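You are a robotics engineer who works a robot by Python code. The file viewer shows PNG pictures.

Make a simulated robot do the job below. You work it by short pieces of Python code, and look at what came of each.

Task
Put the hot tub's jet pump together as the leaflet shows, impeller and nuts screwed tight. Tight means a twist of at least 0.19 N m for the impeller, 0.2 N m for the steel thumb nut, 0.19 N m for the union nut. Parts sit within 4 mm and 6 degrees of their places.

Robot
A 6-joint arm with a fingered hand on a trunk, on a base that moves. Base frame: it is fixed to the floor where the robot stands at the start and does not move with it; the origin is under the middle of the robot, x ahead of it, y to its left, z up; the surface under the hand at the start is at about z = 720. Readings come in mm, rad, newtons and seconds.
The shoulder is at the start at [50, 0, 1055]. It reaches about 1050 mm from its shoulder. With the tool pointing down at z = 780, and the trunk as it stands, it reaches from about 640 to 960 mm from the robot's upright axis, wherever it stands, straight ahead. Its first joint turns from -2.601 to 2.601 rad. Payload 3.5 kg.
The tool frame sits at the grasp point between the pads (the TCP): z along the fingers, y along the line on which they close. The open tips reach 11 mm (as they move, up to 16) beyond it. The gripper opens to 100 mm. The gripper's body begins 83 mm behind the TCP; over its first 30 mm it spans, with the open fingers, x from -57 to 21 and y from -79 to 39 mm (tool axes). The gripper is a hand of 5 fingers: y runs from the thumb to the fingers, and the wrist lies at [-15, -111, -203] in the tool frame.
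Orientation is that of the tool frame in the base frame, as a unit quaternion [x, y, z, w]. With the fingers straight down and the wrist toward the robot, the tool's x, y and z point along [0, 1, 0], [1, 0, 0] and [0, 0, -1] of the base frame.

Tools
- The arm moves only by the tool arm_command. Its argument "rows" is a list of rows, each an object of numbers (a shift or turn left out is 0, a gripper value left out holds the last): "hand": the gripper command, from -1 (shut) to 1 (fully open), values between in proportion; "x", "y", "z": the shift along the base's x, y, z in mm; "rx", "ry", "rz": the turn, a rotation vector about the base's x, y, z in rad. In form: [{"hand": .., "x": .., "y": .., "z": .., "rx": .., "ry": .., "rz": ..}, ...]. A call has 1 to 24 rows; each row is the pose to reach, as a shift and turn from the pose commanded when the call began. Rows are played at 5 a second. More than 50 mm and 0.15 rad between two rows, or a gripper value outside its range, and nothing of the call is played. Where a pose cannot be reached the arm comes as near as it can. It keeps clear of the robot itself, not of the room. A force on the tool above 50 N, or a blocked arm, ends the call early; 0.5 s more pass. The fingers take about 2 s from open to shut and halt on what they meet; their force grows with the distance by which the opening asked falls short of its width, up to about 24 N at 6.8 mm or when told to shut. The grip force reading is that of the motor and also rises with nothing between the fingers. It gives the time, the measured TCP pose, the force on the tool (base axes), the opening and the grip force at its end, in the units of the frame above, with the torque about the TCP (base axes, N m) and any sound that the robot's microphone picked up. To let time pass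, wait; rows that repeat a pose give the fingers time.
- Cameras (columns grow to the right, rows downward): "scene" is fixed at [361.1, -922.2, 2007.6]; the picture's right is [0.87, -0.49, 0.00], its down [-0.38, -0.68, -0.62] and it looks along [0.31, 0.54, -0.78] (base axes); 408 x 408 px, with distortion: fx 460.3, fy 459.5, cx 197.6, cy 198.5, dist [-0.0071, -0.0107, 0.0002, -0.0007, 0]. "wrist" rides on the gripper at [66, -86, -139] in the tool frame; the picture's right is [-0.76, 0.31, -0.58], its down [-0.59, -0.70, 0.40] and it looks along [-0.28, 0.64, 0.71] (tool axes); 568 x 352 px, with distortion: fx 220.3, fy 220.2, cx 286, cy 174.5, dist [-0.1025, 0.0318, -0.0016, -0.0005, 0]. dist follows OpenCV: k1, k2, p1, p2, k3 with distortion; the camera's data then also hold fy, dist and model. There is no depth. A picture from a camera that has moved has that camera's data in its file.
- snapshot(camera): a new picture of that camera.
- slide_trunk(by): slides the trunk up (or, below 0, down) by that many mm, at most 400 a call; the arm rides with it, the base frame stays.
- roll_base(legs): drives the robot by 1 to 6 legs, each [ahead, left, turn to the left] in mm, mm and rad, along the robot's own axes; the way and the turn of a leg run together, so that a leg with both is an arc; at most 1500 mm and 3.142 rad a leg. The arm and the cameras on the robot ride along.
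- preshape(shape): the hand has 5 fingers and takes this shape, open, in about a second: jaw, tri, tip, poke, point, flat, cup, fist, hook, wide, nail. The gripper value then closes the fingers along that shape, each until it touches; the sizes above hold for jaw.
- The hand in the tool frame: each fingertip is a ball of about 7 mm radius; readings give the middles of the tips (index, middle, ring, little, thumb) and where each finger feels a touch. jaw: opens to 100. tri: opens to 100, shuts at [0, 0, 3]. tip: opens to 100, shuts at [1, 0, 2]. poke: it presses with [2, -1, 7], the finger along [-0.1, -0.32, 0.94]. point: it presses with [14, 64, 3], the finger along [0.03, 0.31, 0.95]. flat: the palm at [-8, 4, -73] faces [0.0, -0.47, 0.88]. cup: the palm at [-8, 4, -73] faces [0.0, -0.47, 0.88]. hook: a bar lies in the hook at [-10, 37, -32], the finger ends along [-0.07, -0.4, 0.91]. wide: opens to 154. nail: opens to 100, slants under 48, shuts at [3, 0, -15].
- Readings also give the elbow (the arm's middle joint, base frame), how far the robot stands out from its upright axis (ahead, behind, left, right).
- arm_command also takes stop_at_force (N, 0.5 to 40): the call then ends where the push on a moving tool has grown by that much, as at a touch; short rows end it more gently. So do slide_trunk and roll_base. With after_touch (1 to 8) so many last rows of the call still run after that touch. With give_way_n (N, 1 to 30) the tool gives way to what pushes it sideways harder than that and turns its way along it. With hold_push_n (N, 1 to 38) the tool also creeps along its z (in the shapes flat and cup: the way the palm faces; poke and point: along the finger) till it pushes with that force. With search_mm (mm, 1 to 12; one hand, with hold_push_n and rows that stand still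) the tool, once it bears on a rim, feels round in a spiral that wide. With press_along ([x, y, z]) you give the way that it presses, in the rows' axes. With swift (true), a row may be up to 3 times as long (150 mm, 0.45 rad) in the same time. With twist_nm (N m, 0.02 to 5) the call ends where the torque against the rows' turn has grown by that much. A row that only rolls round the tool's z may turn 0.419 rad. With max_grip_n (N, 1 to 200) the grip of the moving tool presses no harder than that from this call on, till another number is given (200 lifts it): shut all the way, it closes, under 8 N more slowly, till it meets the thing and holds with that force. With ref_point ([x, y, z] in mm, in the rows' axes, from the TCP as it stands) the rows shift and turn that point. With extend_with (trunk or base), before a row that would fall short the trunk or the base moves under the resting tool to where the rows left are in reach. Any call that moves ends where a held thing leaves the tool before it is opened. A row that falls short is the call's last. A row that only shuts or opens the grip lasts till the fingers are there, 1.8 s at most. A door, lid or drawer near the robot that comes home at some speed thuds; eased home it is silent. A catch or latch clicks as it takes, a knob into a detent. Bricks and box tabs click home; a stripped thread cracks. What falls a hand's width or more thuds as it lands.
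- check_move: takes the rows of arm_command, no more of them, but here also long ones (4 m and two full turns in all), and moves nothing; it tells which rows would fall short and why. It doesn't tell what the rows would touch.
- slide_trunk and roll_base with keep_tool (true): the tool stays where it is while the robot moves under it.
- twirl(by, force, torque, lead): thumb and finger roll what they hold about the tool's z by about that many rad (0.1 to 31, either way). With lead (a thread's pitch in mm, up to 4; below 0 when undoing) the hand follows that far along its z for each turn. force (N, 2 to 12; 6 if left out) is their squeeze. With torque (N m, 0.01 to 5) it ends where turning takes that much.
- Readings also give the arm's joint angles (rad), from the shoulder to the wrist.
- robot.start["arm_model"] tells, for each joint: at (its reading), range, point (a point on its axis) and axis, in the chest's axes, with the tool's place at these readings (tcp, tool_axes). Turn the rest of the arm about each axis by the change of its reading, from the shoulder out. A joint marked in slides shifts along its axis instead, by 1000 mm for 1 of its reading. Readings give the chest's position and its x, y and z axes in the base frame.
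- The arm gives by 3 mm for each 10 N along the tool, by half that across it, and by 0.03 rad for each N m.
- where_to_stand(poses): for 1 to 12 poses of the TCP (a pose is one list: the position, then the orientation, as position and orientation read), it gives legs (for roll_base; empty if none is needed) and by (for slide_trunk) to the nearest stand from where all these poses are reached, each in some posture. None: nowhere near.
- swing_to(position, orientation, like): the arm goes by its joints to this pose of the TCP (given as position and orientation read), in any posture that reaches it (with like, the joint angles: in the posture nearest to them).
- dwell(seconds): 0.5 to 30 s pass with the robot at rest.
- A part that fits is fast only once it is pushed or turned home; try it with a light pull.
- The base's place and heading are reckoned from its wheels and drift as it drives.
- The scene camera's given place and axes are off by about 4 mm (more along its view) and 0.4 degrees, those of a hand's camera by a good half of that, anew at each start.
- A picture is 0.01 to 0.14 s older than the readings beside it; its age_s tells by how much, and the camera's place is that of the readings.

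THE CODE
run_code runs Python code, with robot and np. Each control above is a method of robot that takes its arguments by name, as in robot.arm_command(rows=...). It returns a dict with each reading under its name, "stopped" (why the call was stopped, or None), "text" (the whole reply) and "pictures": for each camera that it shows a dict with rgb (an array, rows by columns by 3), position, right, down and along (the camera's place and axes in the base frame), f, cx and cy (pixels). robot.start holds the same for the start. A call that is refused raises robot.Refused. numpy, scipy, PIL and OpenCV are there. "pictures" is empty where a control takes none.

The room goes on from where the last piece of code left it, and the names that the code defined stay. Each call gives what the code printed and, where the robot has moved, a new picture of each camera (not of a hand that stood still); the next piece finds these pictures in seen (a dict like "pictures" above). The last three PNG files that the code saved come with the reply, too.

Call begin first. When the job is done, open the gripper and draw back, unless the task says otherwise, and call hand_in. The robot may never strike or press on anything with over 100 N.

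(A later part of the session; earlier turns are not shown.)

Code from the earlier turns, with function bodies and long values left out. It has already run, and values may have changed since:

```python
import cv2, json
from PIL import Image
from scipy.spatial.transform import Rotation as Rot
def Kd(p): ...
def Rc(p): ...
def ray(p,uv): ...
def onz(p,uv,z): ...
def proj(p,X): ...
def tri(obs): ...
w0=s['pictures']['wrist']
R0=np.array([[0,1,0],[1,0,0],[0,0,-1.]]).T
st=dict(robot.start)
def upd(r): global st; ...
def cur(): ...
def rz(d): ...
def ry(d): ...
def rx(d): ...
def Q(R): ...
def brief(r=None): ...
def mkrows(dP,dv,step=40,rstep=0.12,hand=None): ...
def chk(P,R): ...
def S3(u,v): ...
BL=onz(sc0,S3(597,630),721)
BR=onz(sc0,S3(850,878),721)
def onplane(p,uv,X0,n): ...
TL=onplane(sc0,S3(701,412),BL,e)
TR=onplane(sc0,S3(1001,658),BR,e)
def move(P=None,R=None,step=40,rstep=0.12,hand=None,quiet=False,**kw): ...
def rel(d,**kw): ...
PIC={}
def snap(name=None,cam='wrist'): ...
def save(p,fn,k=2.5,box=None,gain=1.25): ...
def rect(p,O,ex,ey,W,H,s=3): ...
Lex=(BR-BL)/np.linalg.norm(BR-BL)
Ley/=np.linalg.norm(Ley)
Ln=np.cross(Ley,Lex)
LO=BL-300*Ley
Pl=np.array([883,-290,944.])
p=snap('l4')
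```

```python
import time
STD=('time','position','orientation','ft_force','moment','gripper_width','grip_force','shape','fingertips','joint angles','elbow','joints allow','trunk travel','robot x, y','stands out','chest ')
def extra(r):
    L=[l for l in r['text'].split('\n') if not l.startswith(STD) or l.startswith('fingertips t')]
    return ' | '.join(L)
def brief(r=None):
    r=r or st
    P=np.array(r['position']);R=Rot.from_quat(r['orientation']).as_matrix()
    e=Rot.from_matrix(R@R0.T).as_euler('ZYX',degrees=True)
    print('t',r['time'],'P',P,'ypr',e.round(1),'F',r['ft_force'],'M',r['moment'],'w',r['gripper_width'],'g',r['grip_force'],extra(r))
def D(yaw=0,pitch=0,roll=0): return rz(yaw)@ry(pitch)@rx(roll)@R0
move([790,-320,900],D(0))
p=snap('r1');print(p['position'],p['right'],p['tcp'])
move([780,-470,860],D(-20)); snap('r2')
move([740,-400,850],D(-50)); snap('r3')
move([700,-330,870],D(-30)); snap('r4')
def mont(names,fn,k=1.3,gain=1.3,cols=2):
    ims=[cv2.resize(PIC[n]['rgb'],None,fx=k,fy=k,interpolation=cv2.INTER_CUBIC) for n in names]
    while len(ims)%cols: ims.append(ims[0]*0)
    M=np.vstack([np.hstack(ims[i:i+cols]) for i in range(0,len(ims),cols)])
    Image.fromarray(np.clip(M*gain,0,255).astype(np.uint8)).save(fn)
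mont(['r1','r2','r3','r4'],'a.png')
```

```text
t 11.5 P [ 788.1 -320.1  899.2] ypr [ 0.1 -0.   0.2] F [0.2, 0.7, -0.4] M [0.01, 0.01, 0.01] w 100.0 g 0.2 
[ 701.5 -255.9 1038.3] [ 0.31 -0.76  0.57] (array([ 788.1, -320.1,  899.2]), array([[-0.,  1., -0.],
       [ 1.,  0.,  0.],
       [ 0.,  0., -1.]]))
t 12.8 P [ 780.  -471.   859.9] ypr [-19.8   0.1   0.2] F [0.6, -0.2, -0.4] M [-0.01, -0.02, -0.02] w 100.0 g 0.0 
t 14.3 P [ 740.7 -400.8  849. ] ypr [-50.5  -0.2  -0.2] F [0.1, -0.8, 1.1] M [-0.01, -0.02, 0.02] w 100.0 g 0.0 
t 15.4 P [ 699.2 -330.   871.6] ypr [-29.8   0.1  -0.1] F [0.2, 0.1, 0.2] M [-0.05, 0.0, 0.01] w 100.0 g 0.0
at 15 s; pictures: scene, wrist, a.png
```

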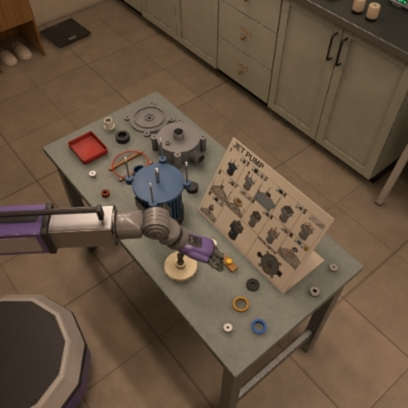

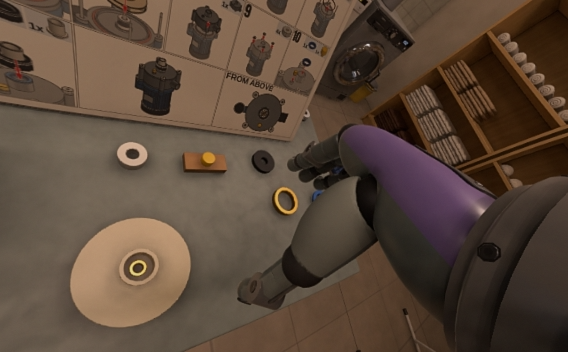

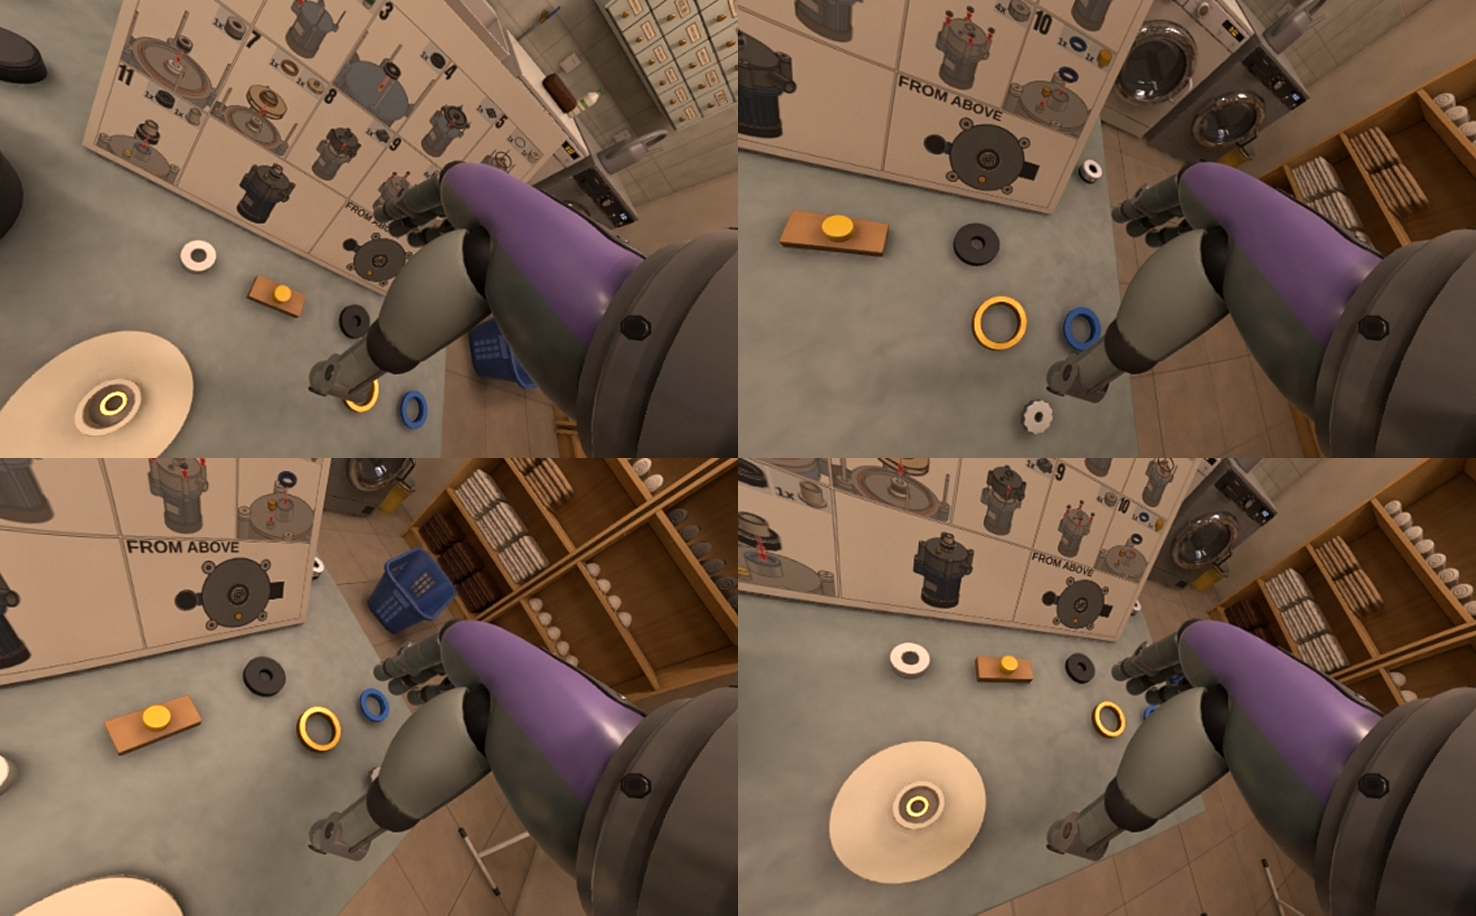

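```python
from scipy.optimize import least_squares
# hand mask (jaw open), generous
HM=np.zeros((352,568),np.uint8)
cv2.fillPoly(HM,[np.array([(280,155),(335,115),(380,115),(500,185),(568,165),(568,352),(435,352),(370,255),(290,318),(228,310),(232,275),(275,245),(285,200)])],1)
def rectm(p,O,ex,ey,W,H,s):
    q=dict(p);q['rgb']=(1-HM)*255
    return cv2.cvtColor(rect(p,O,ex,ey,W,H,s),cv2.COLOR_RGB2GRAY).astype(np.float32), rect(q,O,ex,ey,W,H,s)>250
names=['l0','l1','l2','l3','l4','r1','r2','r3','r4']
sc=2
RR={n:rectm(PIC[n],LO,Lex,Ley,410,300,sc) for n in names}
def subpix(C):
    _,m,_,(x,y)=cv2.minMaxLoc(C)
    if x<1 or y<1 or x>=C.shape[1]-1 or y>=C.shape[0]-1: return None
    dx=(C[y,x-1]-C[y,x+1])/2/(C[y,x-1]-2*C[y,x]+C[y,x+1]);dy=(C[y-1,x]-C[y+1,x])/2/(C[y-1,x]-2*C[y,x]+C[y+1,x])
    return x+dx,y+dy,m
tracks=[]
for ref in ['l1','l3','l4']:
    G,M=RR[ref];G=cv2.GaussianBlur(G,(0,0),1.2)
    Me=cv2.erode(M.astype(np.uint8),np.ones((45,45),np.uint8),borderValue=0)
    cs=cv2.goodFeaturesToTrack(G,45,0.05,40,mask=Me,blockSize=15).reshape(-1,2).astype(int)
    for x,y in cs:
        h=18;T=G[y-h:y+h+1,x-h:x+h+1];tr=[]
        for n in names:
            G2,M2=RR[n];w=h+14
            if x-w<0 or y-w<0 or x+w>=G2.shape[1] or y+w>=G2.shape[0] or not M2[y-w+6:y+w-5,x-w+6:x+w-5].all(): continue
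            r=subpix(cv2.matchTemplate(cv2.GaussianBlur(G2[y-w:y+w+1,x-w:x+w+1],(0,0),1.2),T,cv2.TM_CCOEFF_NORMED))
            if r is None or r[2]<0.88: continue
            X=LO+Lex*(x-14+r[0]+.5)/sc+Ley*(y-14+r[1]+.5)/sc
            tr.append((n,proj(PIC[n],X)))
        if len(tr)>=3: tracks.append((LO+Lex*x/sc+Ley*y/sc,tr))
print(len(tracks),{n:sum(any(a==n for a,_ in t) for _,t in tracks) for n in names})
def corr(p,d):
    q=dict(p);R=Rc(p);q['position']=np.array(p['position'])+R@d[:3];R=R@Rot.from_rotvec(d[3:6]/1000).as_matrix()
    q['right'],q['down'],q['along']=R.T;return q
def fastproj(p,X,R=None):
    Y=(X-p['position'])@(Rc(p) if R is None else R);x=Y[...,0]/Y[...,2];y=Y[...,1]/Y[...,2]
    k1,k2,p1,p2,k3=p['dist'];r2=x*x+y*y;f=1+k1*r2+k2*r2*r2
    return np.stack([p['f']*(x*f+2*p1*x*y+p2*(r2+2*x*x))+p['cx'],p['fy']*(y*f+p1*(r2+2*y*y)+2*p2*x*y)+p['cy']],-1)
def BA(tracks,names,sp=0.3,sr=1.0,spx=0.25):
    idx={n:[i for i,(_,t) in enumerate(tracks) for a,_ in t if a==n] for n in names}
    uv={n:np.array([u for _,t in tracks for a,u in t if a==n]).reshape(-1,2) for n in names}
    N=len(names)
    def f(x):
        X=x[8+6*N:].reshape(-1,3);out=[]
        for j,n in enumerate(names):
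            e=x[8+6*j:14+6*j]
            q=corr(PIC[n],x[:6]+e)
            out.append(((fastproj(q,X[idx[n]])-uv[n]-x[6:8])/spx).ravel());out.append(e/np.array([sp]*3+[sr]*3))
        out.append(x[:8]/np.array([2.5,2.5,2.5,5,5,5,.01,.01]))
        return np.concatenate(out)
    x0=np.r_[np.zeros(8+6*N),np.array([t[0] for t in tracks]).ravel()]
    r=least_squares(f,x0,loss='soft_l1',max_nfev=25)
    C=np.linalg.pinv(r.jac.T@r.jac)
    print('mount',r.x[:8],'sd',np.sqrt(np.diag(C))[:8],'rms',np.sqrt(np.mean(r.fun**2)))
    print(r.x[8:8+6*N].reshape(-1,6))
    return r.x
xb=BA(tracks,names)
```

```text
122 {'l0': 111, 'l1': 88, 'l2': 65, 'l3': 54, 'l4': 77, 'r1': 70, 'r2': 28, 'r3': 19, 'r4': 46}
mount [ 1.68 -0.92 -1.99 -2.11  5.18 -4.31  0.    0.  ] sd [1.07 0.54 0.69 1.77 1.4  1.45 0.01 0.01] rms 0.32441214019862635
[[ 0.37 -0.03 -0.15  0.83  0.63 -1.63]
 [ 0.18  1.2  -0.01 -1.07  0.1   1.4 ]
 [ 0.22  0.01 -0.37  0.47 -0.05  0.13]
 [ 0.2   0.11  0.01 -1.3   0.38  0.51]
 [-0.2   0.   -0.03  0.37 -0.27 -0.33]
 [-0.42  0.22 -0.46  0.06 -0.86 -0.33]
 [-0.23 -0.41  0.04  0.3  -0.47  0.51]
 [ 0.13 -0.22 -1.78  0.58 -0.59  0.37]
 [-0.15  0.66 -0.   -1.14  0.76 -1.7 ]]
at 15 s; pictures: none, as the robot has not moved
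```

```python
MOUNT=xb[:6].copy()
def look(name=None,wait=0.5):
    if wait: upd(robot.dwell(seconds=wait))
    p=snap(name); return corr(p,MOUNT)
def G(n): return corr(PIC[n],MOUNT)
brief();look('r4b');brief()
move([720,-330,1080],D(-10))
move([740,-90,1060],D(0));look('m1');brief()
move([760,-60,1060],D(-60));look('m2')
move([720,0,1060],D(50));look('m3')
move([780,120,1060],D(20));look('m4')
mont(['m1','m2','m3','m4'],'a.png')
```

```text
t 15.4 P [ 699.2 -330.   871.6] ypr [-29.8   0.1  -0.1] F [0.2, 0.1, 0.2] M [-0.05, 0.0, 0.01] w 100.0 g 0.0 
t 15.9 P [ 699.3 -330.   871.6] ypr [-29.9   0.2   0.1] F [0.5, 0.8, -0.6] M [0.02, 0.01, 0.02] w 100.0 g 0.0 mean force: [-0.12, 0.35, -0.05]
t 18.2 P [ 720.9 -328.8 1079.6] ypr [-9.8  0.2 -0.1] F [-0.1, -0.1, -0.5] M [0.0, 0.0, -0.04] w 100.0 g 0.1 
t 20.4 P [ 740.1  -89.9 1061.2] ypr [-0.4 -0.2 -0.2] F [0.0, -0.3, -0.5] M [0.03, 0.03, 0.0] w 100.0 g 0.1 
t 20.9 P [ 740.1  -90.1 1061.3] ypr [-0.4 -0.2 -0.2] F [0.5, -0.6, 0.3] M [0.04, -0.02, 0.02] w 100.0 g 0.0 mean force: [-0.04, -0.02, -0.02]
t 23.1 P [ 761.1  -60.9 1058.2] ypr [-59.7  -0.3   0.5] F [-1.0, 0.3, -0.1] M [0.04, -0.03, 0.02] w 100.0 g 0.0 
t 27.2 P [ 720.2    2.5 1060.6] ypr [50.1  0.1 -0.3] F [0.4, 0.5, 0.7] M [-0.04, 0.0, 0.04] w 100.0 g 0.0 
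t 29.2 P [ 779.2  119.5 1059.8] ypr [20.   0.1  0.1] F [-0.8, 0.0, 0.1] M [-0.01, 0.01, -0.02] w 100.0 g 0.1
at 30 s; pictures: scene, wrist, a.png
```

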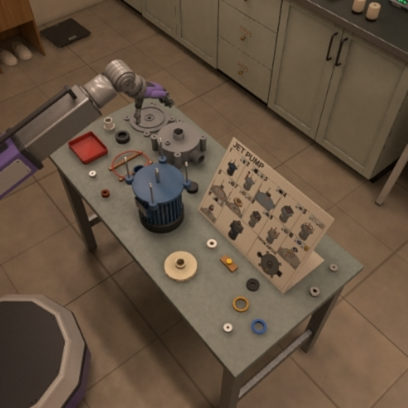

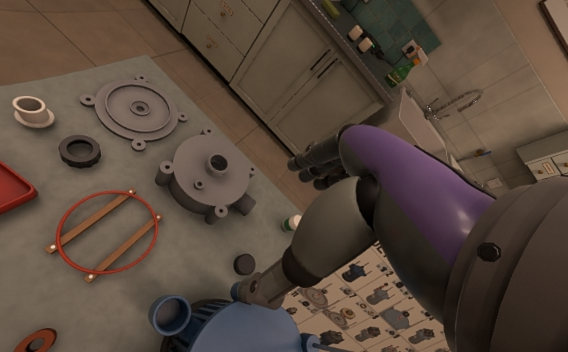

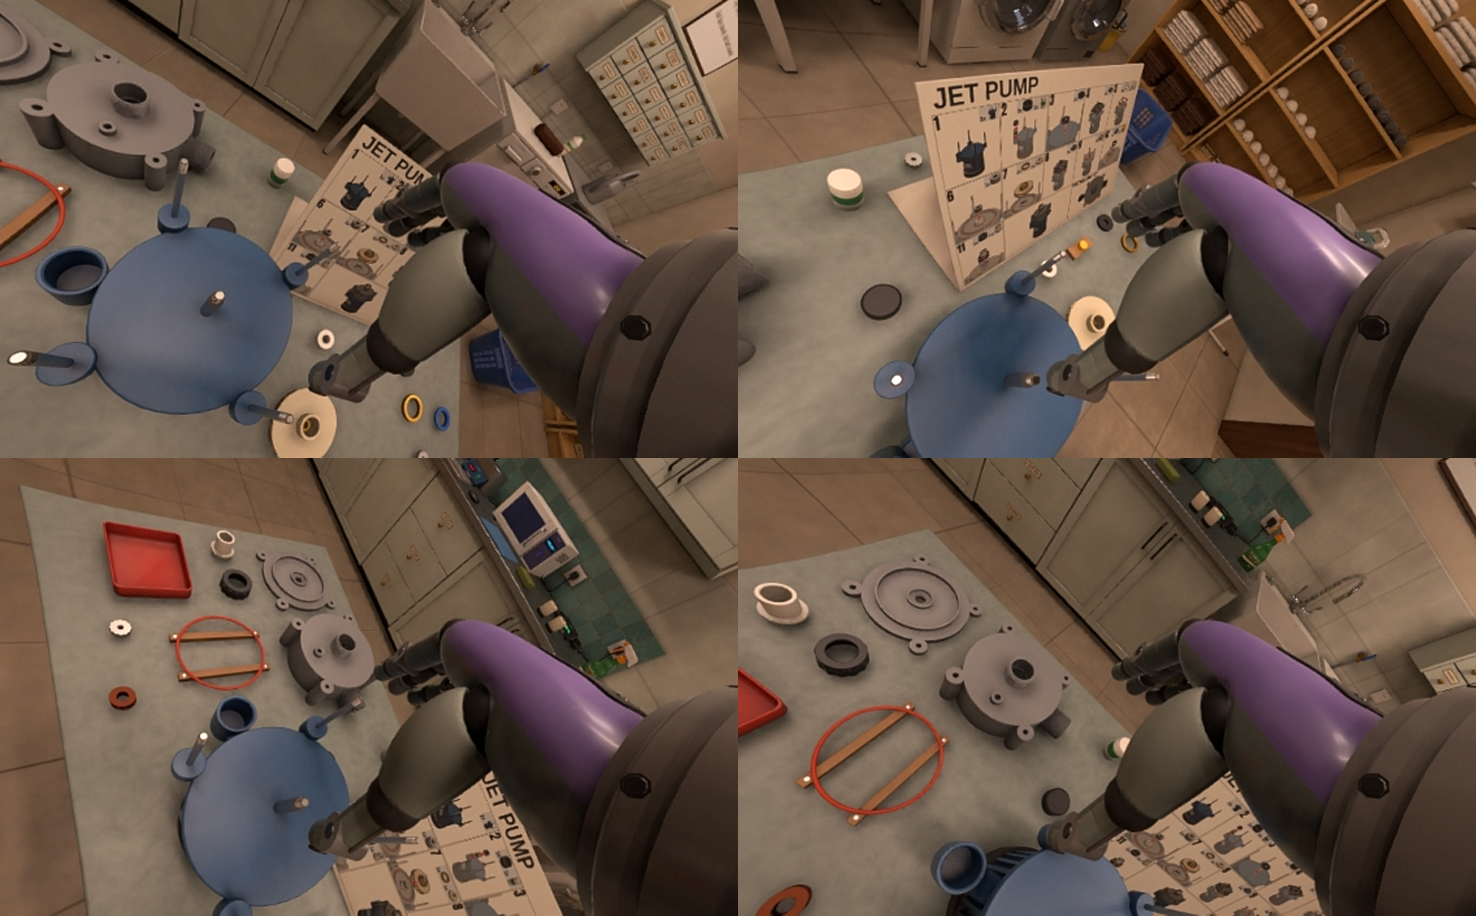

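```python
PIC['w0']=w0
def M_(i,u,v,k=1.3,cols=2):
    W=round(568*k);H=round(352*k)
    return ((u-(i%cols)*W+.5)/k-.5,(v-(i//cols)*H+.5)/k-.5)
ms=['m1','m2','m3','m4']
def T(lst,ms=ms): return tri([(G(ms[i]),M_(i,u,v)) for i,u,v in lst])
print('shaft',T([(0,219,296),(1,1033,380),(2,302,803)]))
print('studFL',T([(0,18,358),(2,203,736)]))
print('studBL',T([(0,184,163),(1,896,380),(2,358,703)]))
print('studFR',T([(0,289,419),(1,1158,377)]))
print('studBR',T([(0,342,246),(1,1063,253)]))
print('cup',T([(0,71,270),(2,233,712),(3,958,868)]))
print('lugBL',T([(0,173,216),(1,894,378),(2,314,726)]))
print('cap',T([(1,882,300),(3,1056,800)]))
print('capac',T([(0,285,166),(1,844,181)]))
print('nut',tri([(G('m2'),M_(1,913,158)),(G('w0'),(683/2.5,446/2.5))]))
from scipy.ndimage import map_coordinates
def circ(c,a): return np.stack([c[0]+c[3]*np.cos(a),c[1]+c[3]*np.sin(a),c[2]+0*a],-1)
def edges(p,c,w=2.5,n=None,arc=None,mask=None,thr=3,pol=0):
    uv=fastproj(p,circ(c,np.linspace(0,2*np.pi,40)));L=np.linalg.norm(np.diff(uv,axis=0),axis=1).sum()
    n=n or int(np.clip(L/1.5,16,140))
    a=np.arange(n)*2*np.pi/n
    if arc is not None:   # arc: 'near'/'far' half, relative to the camera, or (a0,a1) in degrees
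        b=np.arctan2(p['position'][1]-c[1],p['position'][0]-c[0])
        if arc=='near': a=a[np.cos(a-b)>0.15]
        elif arc=='far': a=a[np.cos(a-b)<0.0]
        else: a=a[(np.degrees(a)-arc[0])%360<(arc[1]-arc[0])%360]
    uv=fastproj(p,circ(c,a));t=fastproj(p,circ(c,a+1e-3))-uv;t/=np.linalg.norm(t,axis=1,keepdims=True);nn=np.c_[t[:,1],-t[:,0]]
    c2=np.array(c,float);c2[3]+=.1;nn*=np.sign(((fastproj(p,circ(c2,a))-uv)*nn).sum(1))[:,None]
    ts=np.arange(-w-.5,w+.51,.25);S=uv[:,None]+nn[:,None]*ts[None,:,None]
    im=cv2.GaussianBlur(p['rgb'].astype(np.float32),(0,0),.5)
    V=np.stack([map_coordinates(im[...,k],[S[...,1],S[...,0]],order=3,mode='nearest') for k in range(3)],-1)
    dV=(V[:,4:]-V[:,:-4]);g=np.linalg.norm(dV,axis=2);tt=ts[2:-2]
    if pol: g=g*(np.sign(dV.sum(2))==pol)   # pol=-1: darker outward
    out=[]
    H,W=im.shape[:2]
    for i in range(len(a)):
        u,v=uv[i]
        if not(2<u<W-3 and 2<v<H-3): continue
        if mask is not None and mask[int(v),int(u)]: continue
        j=int(np.argmax(g[i]))
        if j==0 or j==len(tt)-1 or g[i,j]<thr: continue
        d=(g[i,j-1]-g[i,j+1])/2/(g[i,j-1]-2*g[i,j]+g[i,j+1]-1e-9)
        out.append((a[i],*(uv[i]+nn[i]*(tt[j]+.25*d)),*nn[i]))
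    return np.array(out).reshape(-1,5)
def cres(p,c,E,R=None): return ((fastproj(p,circ(c,E[:,0]),R)-E[:,1:3])*E[:,3:5]).sum(1)
def fitc(ps,c,free=(0,1,2,3),ws=(4,2.5,1.5,1.2),show=True,name='',**kw):
    if isinstance(ps,dict): ps=[ps]
    c=np.array(c,float);free=list(free)
    for w in ws:
        Es=[edges(p,c,w,**kw) for p in ps]
        def f(x):
            d=c.copy();d[free]=x
            return np.concatenate([cres(p,d,E) for p,E in zip(ps,Es)]+[(x-c[free])*.02])
        r=least_squares(f,c[free],loss='cauchy',f_scale=.15*w+.1);c[free]=r.x
    if show: print(name,c,'n',[len(E) for E in Es],'med',np.median(np.abs(r.fun)).round(2))
    return c
def over(p,cs,box=None,k=4,gain=1.3,pts=(),pad=15,size=None):
    if box is None:
        uv=np.vstack([fastproj(p,circ(c,np.linspace(0,6.3,30))) for c in cs])
        m=(uv.min(0)+uv.max(0))/2;h=(uv.max(0)-uv.min(0)).max()/2+pad
        box=(int(m[0]-h),int(m[1]-h),int(m[0]-h)+int(2*h),int(m[1]-h)+int(2*h))
    if size: k=size/(box[2]-box[0])
    Mx=np.array([[k,0,(-box[0]+.5)*k-.5],[0,k,(-box[1]+.5)*k-.5]])
    im=cv2.warpAffine(p['rgb'],Mx,(int(round((box[2]-box[0])*k)),int(round((box[3]-box[1])*k))),flags=cv2.INTER_CUBIC)
    im=np.clip(im*gain,0,255).astype(np.uint8)
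    cols=[(0,255,0),(255,0,255),(0,255,255),(255,255,0),(255,80,80)]
    for i,c in enumerate(cs):
        uv=fastproj(p,circ(c,np.linspace(0,2*np.pi,int(np.clip(c[3]*2,16,60)),endpoint=False)))@Mx[:,:2].T+Mx[:,2]
        for u,v in uv:
            if abs(u)<1e4 and abs(v)<1e4: cv2.circle(im,(int(round(u)),int(round(v))),1,cols[i%5],-1)
    for X in pts:
        u,v=fastproj(p,np.array(X,float))@Mx[:,:2].T+Mx[:,2]
        cv2.drawMarker(im,(int(round(u)),int(round(v))),(255,255,0),cv2.MARKER_CROSS,9,1)
    return im
def show(ims,fn='a.png',cols=3):
    if isinstance(ims,np.ndarray): ims=[ims]
    cols=min(cols,len(ims))
    H=max(i.shape[0] for i in ims);W=max(i.shape[1] for i in ims)
    ims=[np.pad(i,((0,H-i.shape[0]),(0,W-i.shape[1]),(0,0))) for i in ims]
    while len(ims)%cols: ims.append(ims[0]*0)
    Image.fromarray(np.vstack([np.hstack(ims[i:i+cols]) for i in range(0,len(ims),cols)])).save(fn)
```

```text
shaft (array([715.26, -27.8 , 965.17]), [[-0.4, 0.4], [-0.3, 0.3], [0.6, 0.4]])
studFL (array([ 640.15,   26.88, 1004.9 ]), [[-1.2, -0.4], [0.0, 0.7]])
studBL (array([ 769.19,   46.5 , 1002.71]), [[0.0, 1.4], [-0.1, -0.2], [0.6, -0.8]])
studFR (array([ 661.44, -101.88, 1009.62]), [[0.5, -0.1], [-0.2, 0.3]])
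studBR (array([ 790.97,  -84.7 , 1006.12]), [[-0.5, 0.0], [0.3, -0.4]])
cup (array([694.96,  86.73, 864.85]), [[-1.5, 0.6], [1.3, 0.5], [-0.6, 0.1]])
lugBL (array([769.46,  48.63, 912.3 ]), [[-0.4, 0.3], [-1.7, 1.8], [1.1, 1.1]])
cap (array([870.25,  23.55, 726.21]), [[-1.3, -0.4], [-0.1, 1.0]])
capac (array([1021.68,    9.83,  781.13]), [[0.1, 0.0], [-0.1, 0.1]])
nut (array([1072.12,  -93.61,  732.77]), [[-0.9, 0.1], [0.4, 0.4]])
at 30 s; pictures: none, as the robot has not moved
```

```python
V=[G(n) for n in ['m1','m2','m3','w0']]
kw=dict(mask=HM)
disc=fitc(V,[715.3,-28,912,77],ws=(6,4,2,1.5),name='disc',**kw)
cup_o=fitc([V[0],V[2],V[3],G('m4')],[696,86,865,23],name='cupo',arc='far',**kw)
cup_i=fitc([V[0],V[2],V[3],G('m4')],[*cup_o[:3],19],ws=(2,1.5,1),name='cupi',**kw)
lugs=[fitc(V,[x,y,912,13],ws=(3,2,1.5),name='lug',**kw) for x,y in[(640,27),(769,47),(791,-83),(661,-103)]]
tips=[fitc(V,[*l[:2],1005,3],ws=(3,2,1.2),name='tip',**kw) for l in lugs]
sh=fitc(V,[715.3,-28,965,4],ws=(2,1.5,1),name='shaft',**kw)
cs=[disc,cup_o,cup_i,sh]+lugs+tips
show([over(V[0],cs,(0,110,290,352),k=3),over(V[2],cs,(100,110,390,352),k=3)],cols=2)
```

```text
disc [715.24 -27.57 906.34  82.8 ] n [129, 65, 105, 77] med 0.36
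cupo [697.02  83.51 866.07  20.52] n [37, 20, 28, 31] med 0.28
cupi [697.85  83.49 862.7   20.17] n [58, 35, 55, 36] med 0.26
lug [640.53  26.79 916.36  13.16] n [72, 0, 46, 52] med 0.41
lug [769.69  46.99 916.98  13.  ] n [41, 63, 31, 26] med 0.31
lug [790.67 -82.22 917.09  13.43] n [36, 37, 0, 9] med 0.32
lug [ 661.77 -103.93  913.69   13.49] n [48, 0, 22, 26] med 0.21
tip [ 640.45   26.5  1005.56    2.  ] n [21, 0, 10, 9] med 0.08
tip [ 769.21   46.47 1007.42    1.99] n [16, 16, 14, 16] med 0.36
tip [ 790.64  -81.56 1006.55    1.33] n [14, 6, 4, 0] med 0.11
tip [ 661.71 -103.57 1004.84    1.74] n [16, 0, 0, 0] med 0.06
shaft [715.51 -27.24 969.12   2.86] n [16, 8, 16, 0] med 0.23
at 30 s; pictures: a.png
```

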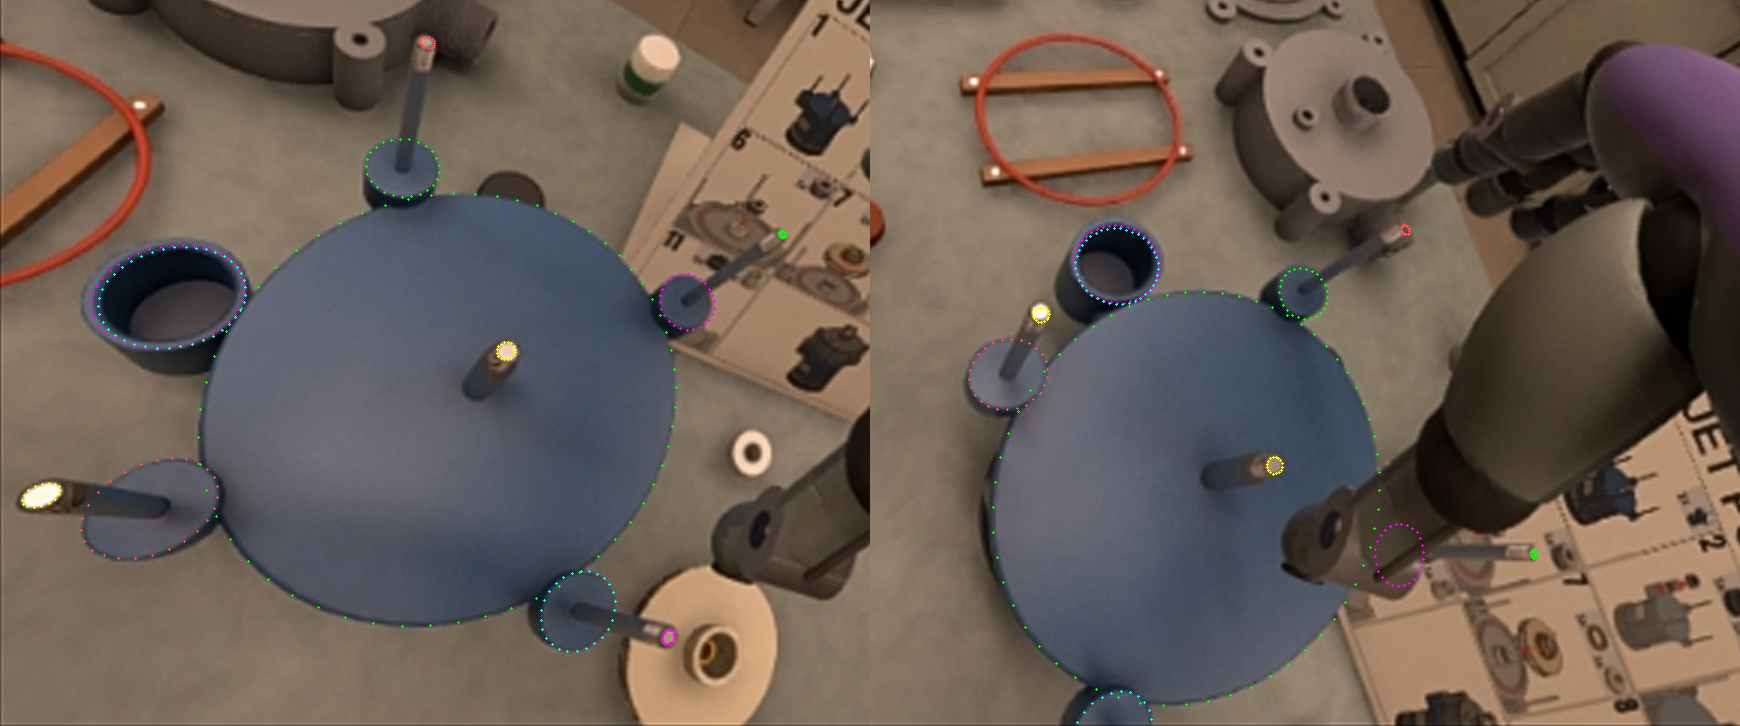

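```python
def hand(v,n=1,quiet=True,**kw):
    r=upd(robot.arm_command(rows=[{'hand':float(v)}]*n,**kw))
    if not quiet: brief(r)
    return r
def W2H(w): return float(np.clip(w/50-1,-1,1))
move([780,200,1060],D(20))
nm=[]
for shp in['tip','nail','tri']:
    upd(robot.preshape(shape=shp))
    for w in (100,60,40,25,0):
        r=hand(W2H(w));print(shp,w,r['gripper_width'],r['grip_force'],r['fingertips'])
        if w in(40,0): look(f'{shp}{w}');nm.append(f'{shp}{w}')
ims=[over(PIC[n],[],(180,100,400,320),k=2.2) for n in nm]
show(ims,cols=3)
```

```text
t 30.9 P [ 780.1  200.3 1060.6] ypr [20.   0.1 -0.1] F [0.1, 0.6, 0.2] M [-0.01, -0.01, 0.01] w 100.0 g 0.0 
tip 100 99.7 0.1 [[0.9, 55.0, -1.1], [-8.9, -12.4, -32.2], [-24.1, -17.2, -40.2], [-33.2, -15.7, -49.3], [0.1, -59.0, 2.9]]
tip 60 59.1 0.0 [[0.1, 30.9, 4.2], [-9.0, -11.8, -32.8], [-24.2, -17.3, -41.3], [-33.2, -15.7, -49.3], [-0.2, -33.9, 2.4]]
tip 40 41.4 0.1 [[-0.6, 26.1, 4.3], [-9.6, -11.0, -31.9], [-24.3, -16.9, -41.9], [-33.2, -15.7, -49.3], [1.5, -26.7, 2.9]]
tip 25 15.2 0.1 [[2.3, 6.3, 1.4], [-8.7, -12.2, -35.5], [-23.3, -17.6, -43.5], [-32.2, -16.6, -52.6], [2.3, -7.1, -0.5]]
tip 0 0.0 0.1 [[2.3, 6.3, 1.4], [-9.3, -10.8, -31.8], [-23.2, -16.4, -40.8], [-33.0, -16.3, -49.3], [0.3, -8.2, 4.5]]
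nail 100 98.7 0.1 [[-0.5, 54.7, -0.9], [-8.6, -11.2, -33.2], [-24.0, -16.3, -40.9], [-33.5, -16.0, -49.2], [0.0, -58.2, 2.9]]
nail 60 60.4 0.0 [[-0.6, 37.0, -5.4], [-7.7, -12.1, -32.4], [-24.0, -16.3, -40.9], [-33.5, -16.0, -49.2], [-0.4, -38.0, -5.8]]
nail 40 40.4 0.1 [[2.0, 26.2, -14.6], [-7.7, -12.1, -32.4], [-24.0, -16.3, -40.9], [-33.5, -16.0, -49.2], [0.9, -26.3, -14.2]]
nail 25 24.5 0.0 [[2.7, 20.7, -14.5], [-8.9, -12.0, -32.8], [-24.0, -16.3, -40.9], [-32.3, -14.7, -48.7], [1.4, -20.1, -15.4]]
nail 0 0.0 0.0 [[5.4, 6.1, -16.1], [-8.6, -11.4, -32.6], [-24.0, -16.3, -40.9], [-32.3, -14.7, -48.7], [2.3, -6.2, -15.2]]
tri 100 99.9 0.1 [[9.0, 56.0, -0.5], [-8.9, 55.7, 4.6], [-23.2, -16.6, -40.2], [-33.1, -16.1, -49.3], [-0.8, -58.4, 3.1]]
tri 60 59.1 0.0 [[8.0, 36.4, 3.6], [-8.8, 37.0, 4.0], [-24.2, -15.7, -41.1], [-33.1, -16.1, -49.3], [0.0, -36.2, 3.2]]
tri 40 40.1 0.1 [[9.1, 27.4, 4.0], [-8.8, 26.9, 4.3], [-23.2, -15.7, -41.2], [-33.1, -16.1, -49.3], [-0.5, -27.5, 2.7]]
tri 25 24.5 0.1 [[8.1, 17.5, 2.9], [-8.8, 18.4, 2.9], [-23.1, -18.0, -41.3], [-33.9, -16.0, -49.0], [-0.1, -16.7, 2.1]]
tri 0 0.4 0.1 [[8.1, 10.2, 2.5], [-8.5, 4.0, 4.6], [-24.1, -17.9, -40.5], [-33.2, -16.4, -49.0], [-0.7, -5.9, 3.1]]
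at 58 s; pictures: scene, wrist, a.png
```

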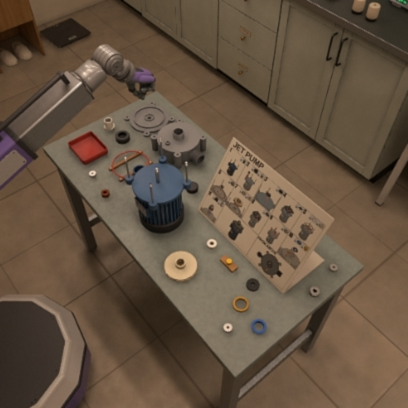

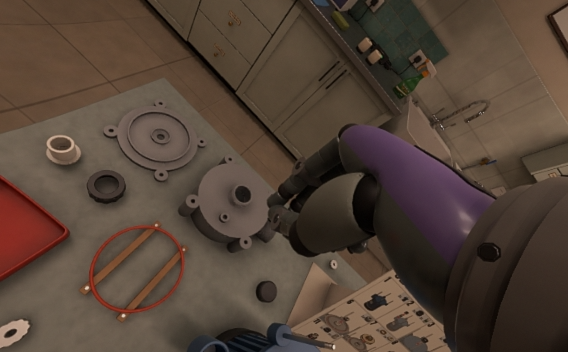

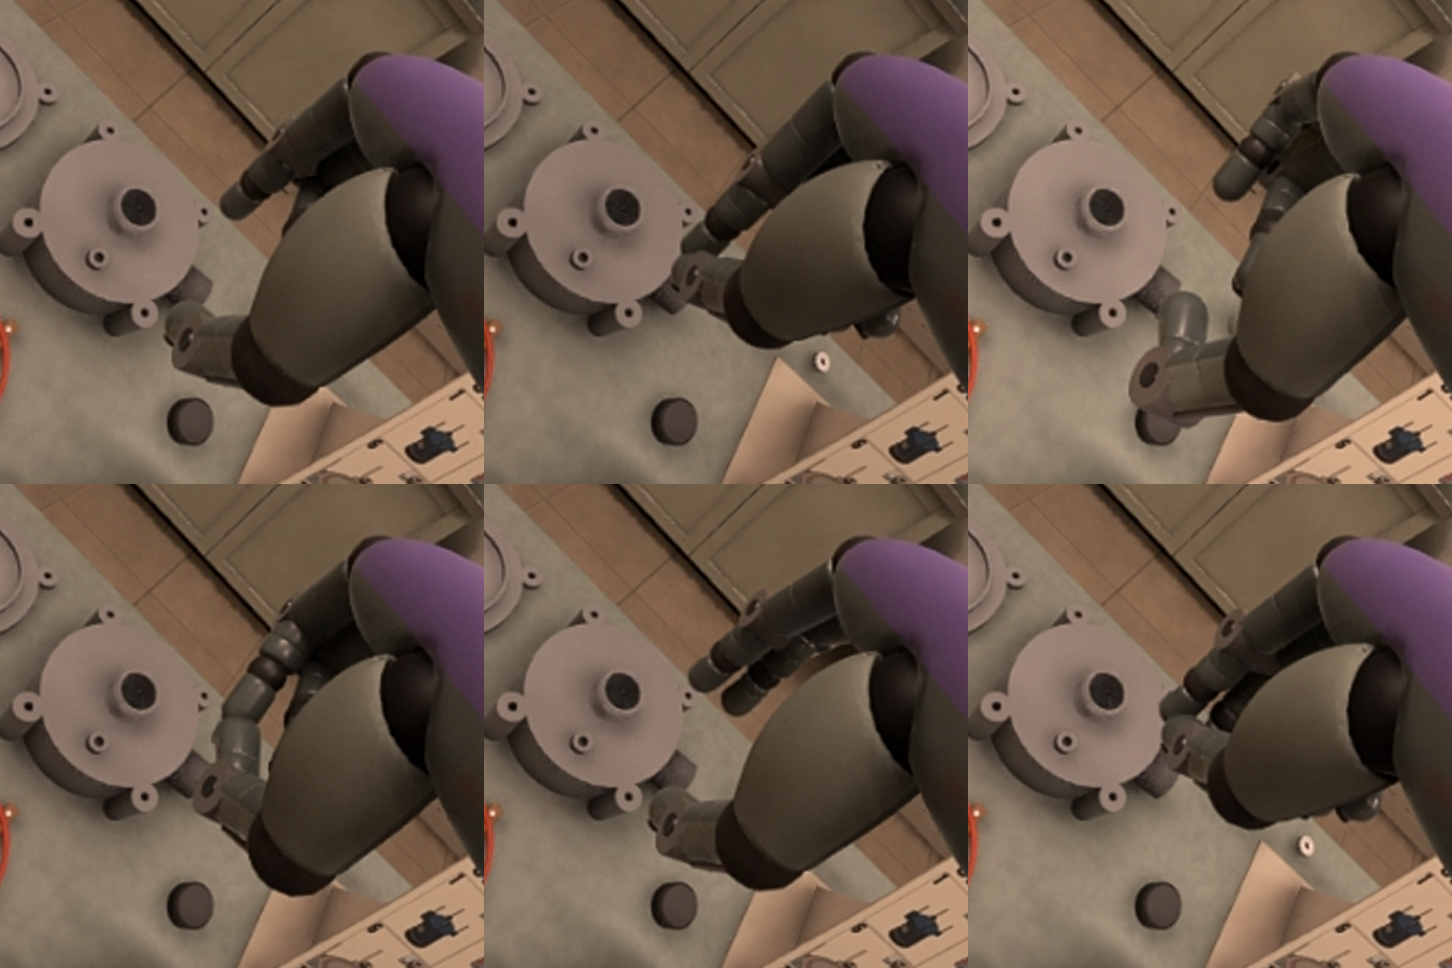

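```python
hand(W2H(60))
move([800,330,900],D(10));look('a1')
move([850,230,900],D(25));look('a2')
move([860,120,900],D(0));look('a3')
mont(['a1','a2'],'a.png',k=2.2,cols=1)
save(PIC['a3'],'b.png',3,(0,0,400,352))
```

```text
t 61.1 P [799.7 329.  899. ] ypr [10.1  0.2  0. ] F [-0.1, -0.2, -0.5] M [0.0, 0.01, 0.0] w 59.8 g 0.0 
t 62.7 P [850.  229.8 900.8] ypr [24.7 -0.4  0.1] F [-0.2, -0.1, -1.4] M [0.02, 0.0, -0.01] w 59.8 g 0.0 
t 64.5 P [861.9 117.9 900. ] ypr [-0.  -0.1  0.1] F [0.7, -0.4, 0.3] M [0.01, -0.03, 0.05] w 59.8 g 0.1
at 65 s; pictures: scene, wrist, a.png, b.png
```

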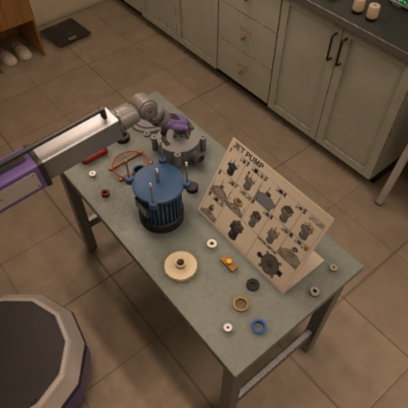

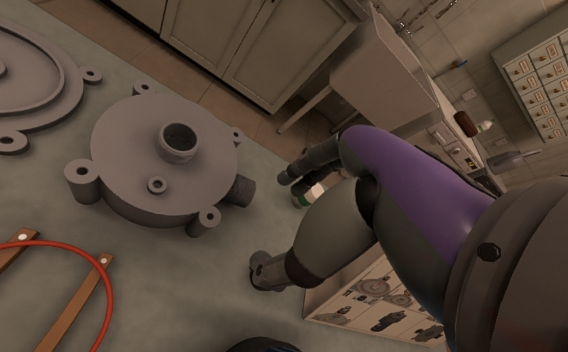

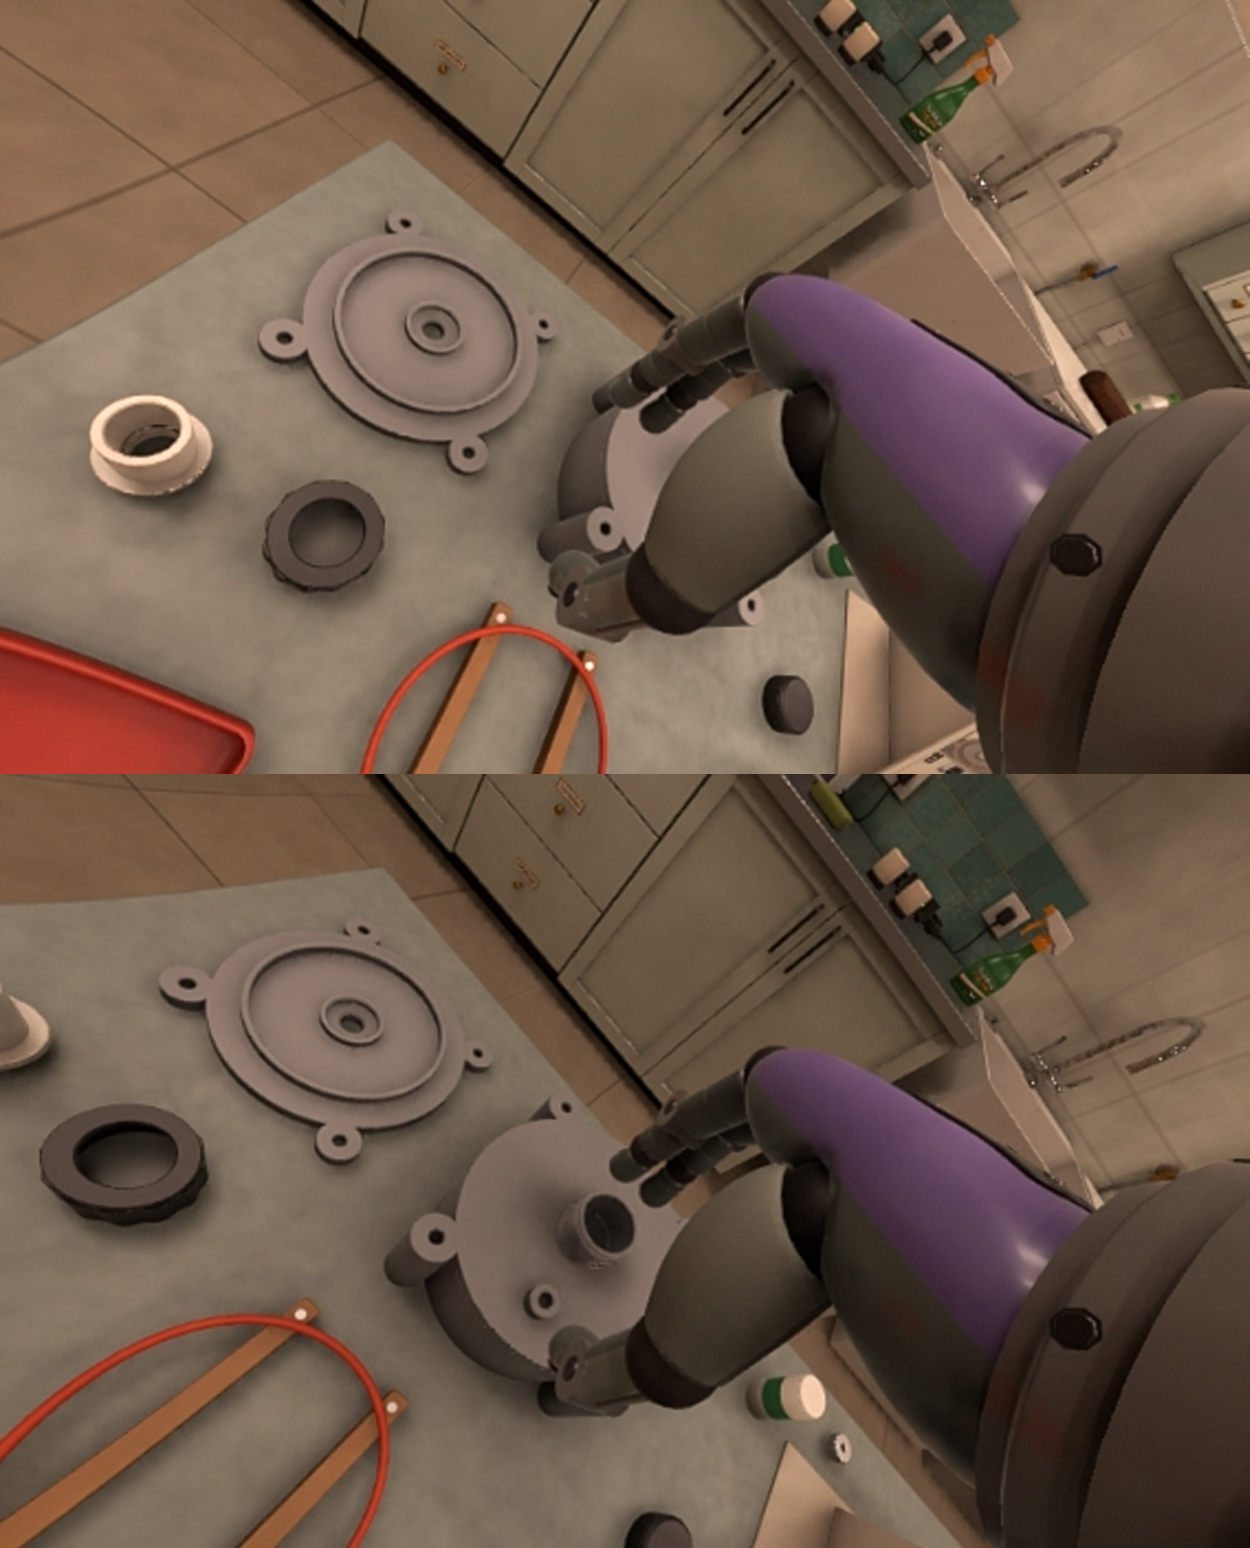

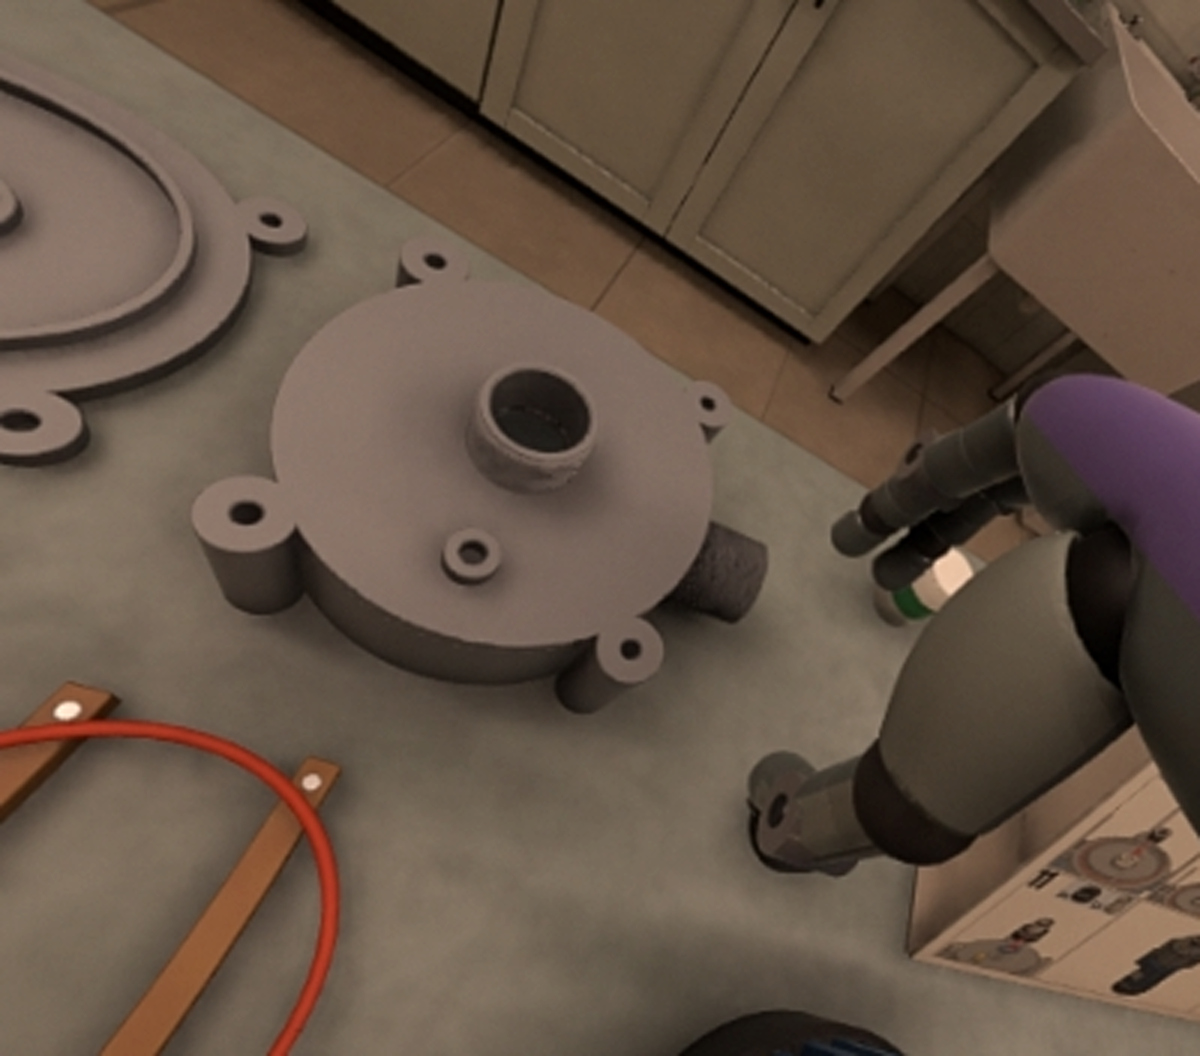

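```python
def A1(u,v): return ((u+.5)/2.2-.5,(v+.5)/2.2-.5)
def A2(u,v): return ((u+.5)/2.2-.5,(v-774+.5)/2.2-.5)
def A3(u,v): return ((u+.5)/3-.5,(v+.5)/3-.5)
a1,a2,a3,m4=G('a1'),G('a2'),G('a3'),G('m4'); t40=G('tri40')
ph=[tri([(a1,A1(*u)),(a2,A2(*v))])[0] for u,v in[((284,338),(188,983)),((405,223),(364,930)),((543,324),(478,1053)),((468,452),(339,1141))]]
print(np.array(ph)); pc=np.mean(ph,0)
VP=[a1,a2,m4,t40]
pholes=[fitc(VP[:2],[*h,4.3],ws=(2,1.2),name='phole') for h in ph]
plug_=[fitc(VP,[*h[:3],13],ws=(2,1.2),name='plug',arc='far') for h in pholes]
pz=np.mean([h[2] for h in pholes])
pdisc=fitc(VP,[*pc[:2],pz,80],ws=(3,2,1.2),name='pdisc')
prid_i=fitc(VP,[*pc[:2],pz+5,61],ws=(2,1.2),name='ridge_i',arc='far')
prid_o=fitc(VP,[*pc[:2],pz+5,65],ws=(1.5,1.2),name='ridge_o',arc='near',pol=-1)
pb_o=fitc(VP[:2],[*pc[:2],pz+4,19],ws=(2,1.2),name='boss_o',arc='near')
pb_i=fitc(VP[:2],[*pc[:2],pz+4,15],ws=(1.5,1.2),name='boss_i',arc='far')
pb_h=fitc(VP[:2],[*pc[:2],pz,7.5],ws=(2,1.2),name='hole')
hh=[tri([(a3,A3(*u)),(a2,A2(*v))])[0] for u,v in[((246,513),(437,1237)),((434,261),(566,1107)),((472,551),(545,1300)),((541,410),(608,1222))]]
print(np.array(hh))
VH=[a3,a2,m4,t40,G('m1')]
hc=hh[3]
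hin=fitc(VH,[*hc,15],ws=(2,1.2),name='inlet_i')
hholes=[fitc(VH,[*onz(a3,A3(*u),hh[0][2]),4.3],ws=(2,1.2),name='hhole') for u in[(246,513),(434,261),(708,403),(630,649)]]
hdisc=fitc(VH,[*hin[:2],hh[0][2],80],ws=(3,2,1.2),name='hdisc')
hb=fitc(VH,[*hh[2],4.5],ws=(2,1.2),name='bleed')
show([over(a1,pholes+plug_+[pdisc,prid_i,prid_o,pb_o,pb_i,pb_h],size=750,pad=3),over(a3,hholes+[hin,hdisc,hb],size=750,pad=10)])
```

```text
[[819.36 496.6  728.21]
 [949.13 525.88 727.67]
 [978.66 396.7  726.58]
 [848.32 367.54 726.94]]
phole [819.2  496.64 728.27   4.08] n [16, 16] med 0.14
phole [948.32 525.43 728.51   3.91] n [16, 16] med 0.12
phole [977.61 396.62 727.66   3.88] n [16, 16] med 0.12
phole [847.92 367.36 728.31   4.07] n [16, 16] med 0.09
plug [819.02 496.73 728.94  12.58] n [15, 19, 12, 12] med 0.14
plug [947.17 524.65 730.67  12.27] n [13, 8, 10, 10] med 0.18
plug [977.04 396.39 728.22  12.64] n [12, 13, 9, 8] med 0.08
plug [847.32 367.11 730.97  12.69] n [12, 13, 7, 9] med 0.13
pdisc [897.75 446.25 728.42  82.99] n [111, 119, 122, 126] med 0.17
ridge_i [897.9  446.21 735.54  62.1 ] n [70, 70, 57, 56] med 0.09
ridge_o [897.8  446.11 735.46  65.01] n [63, 63, 53, 53] med 0.11
boss_o [898.44 446.43 732.73  19.95] n [22, 22] med 0.12
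boss_i [899.91 447.37 731.76  16.96] n [15, 17] med 0.09
hole [898.47 446.5  726.71   7.8 ] n [19, 19] med 0.1
[[841.78 276.68 791.97]
 [969.3  310.57 789.49]
 [868.8  217.   800.51]
 [924.27 231.13 813.93]]
inlet_i [922.78 230.54 816.32  17.99] n [62, 51, 34, 33, 42] med 0.1
hhole [842.65 277.54 788.81   3.98] n [19, 16, 16, 16, 16] med 0.15
hhole [970.37 310.88 788.     3.72] n [16, 16, 16, 16, 16] med 0.11
hhole [1003.4   183.36  787.9     3.62] n [16, 1, 16, 16, 16] med 0.08
hhole [875.32 150.41 788.62   3.85] n [16, 7, 16, 16, 16] med 0.13
hdisc [922.84 230.42 788.51  82.74] n [116, 72, 104, 106, 117] med 0.15
bleed [869.55 216.7  798.48   4.47] n [18, 16, 16, 16, 16] med 0.1
at 65 s; pictures: a.png
```

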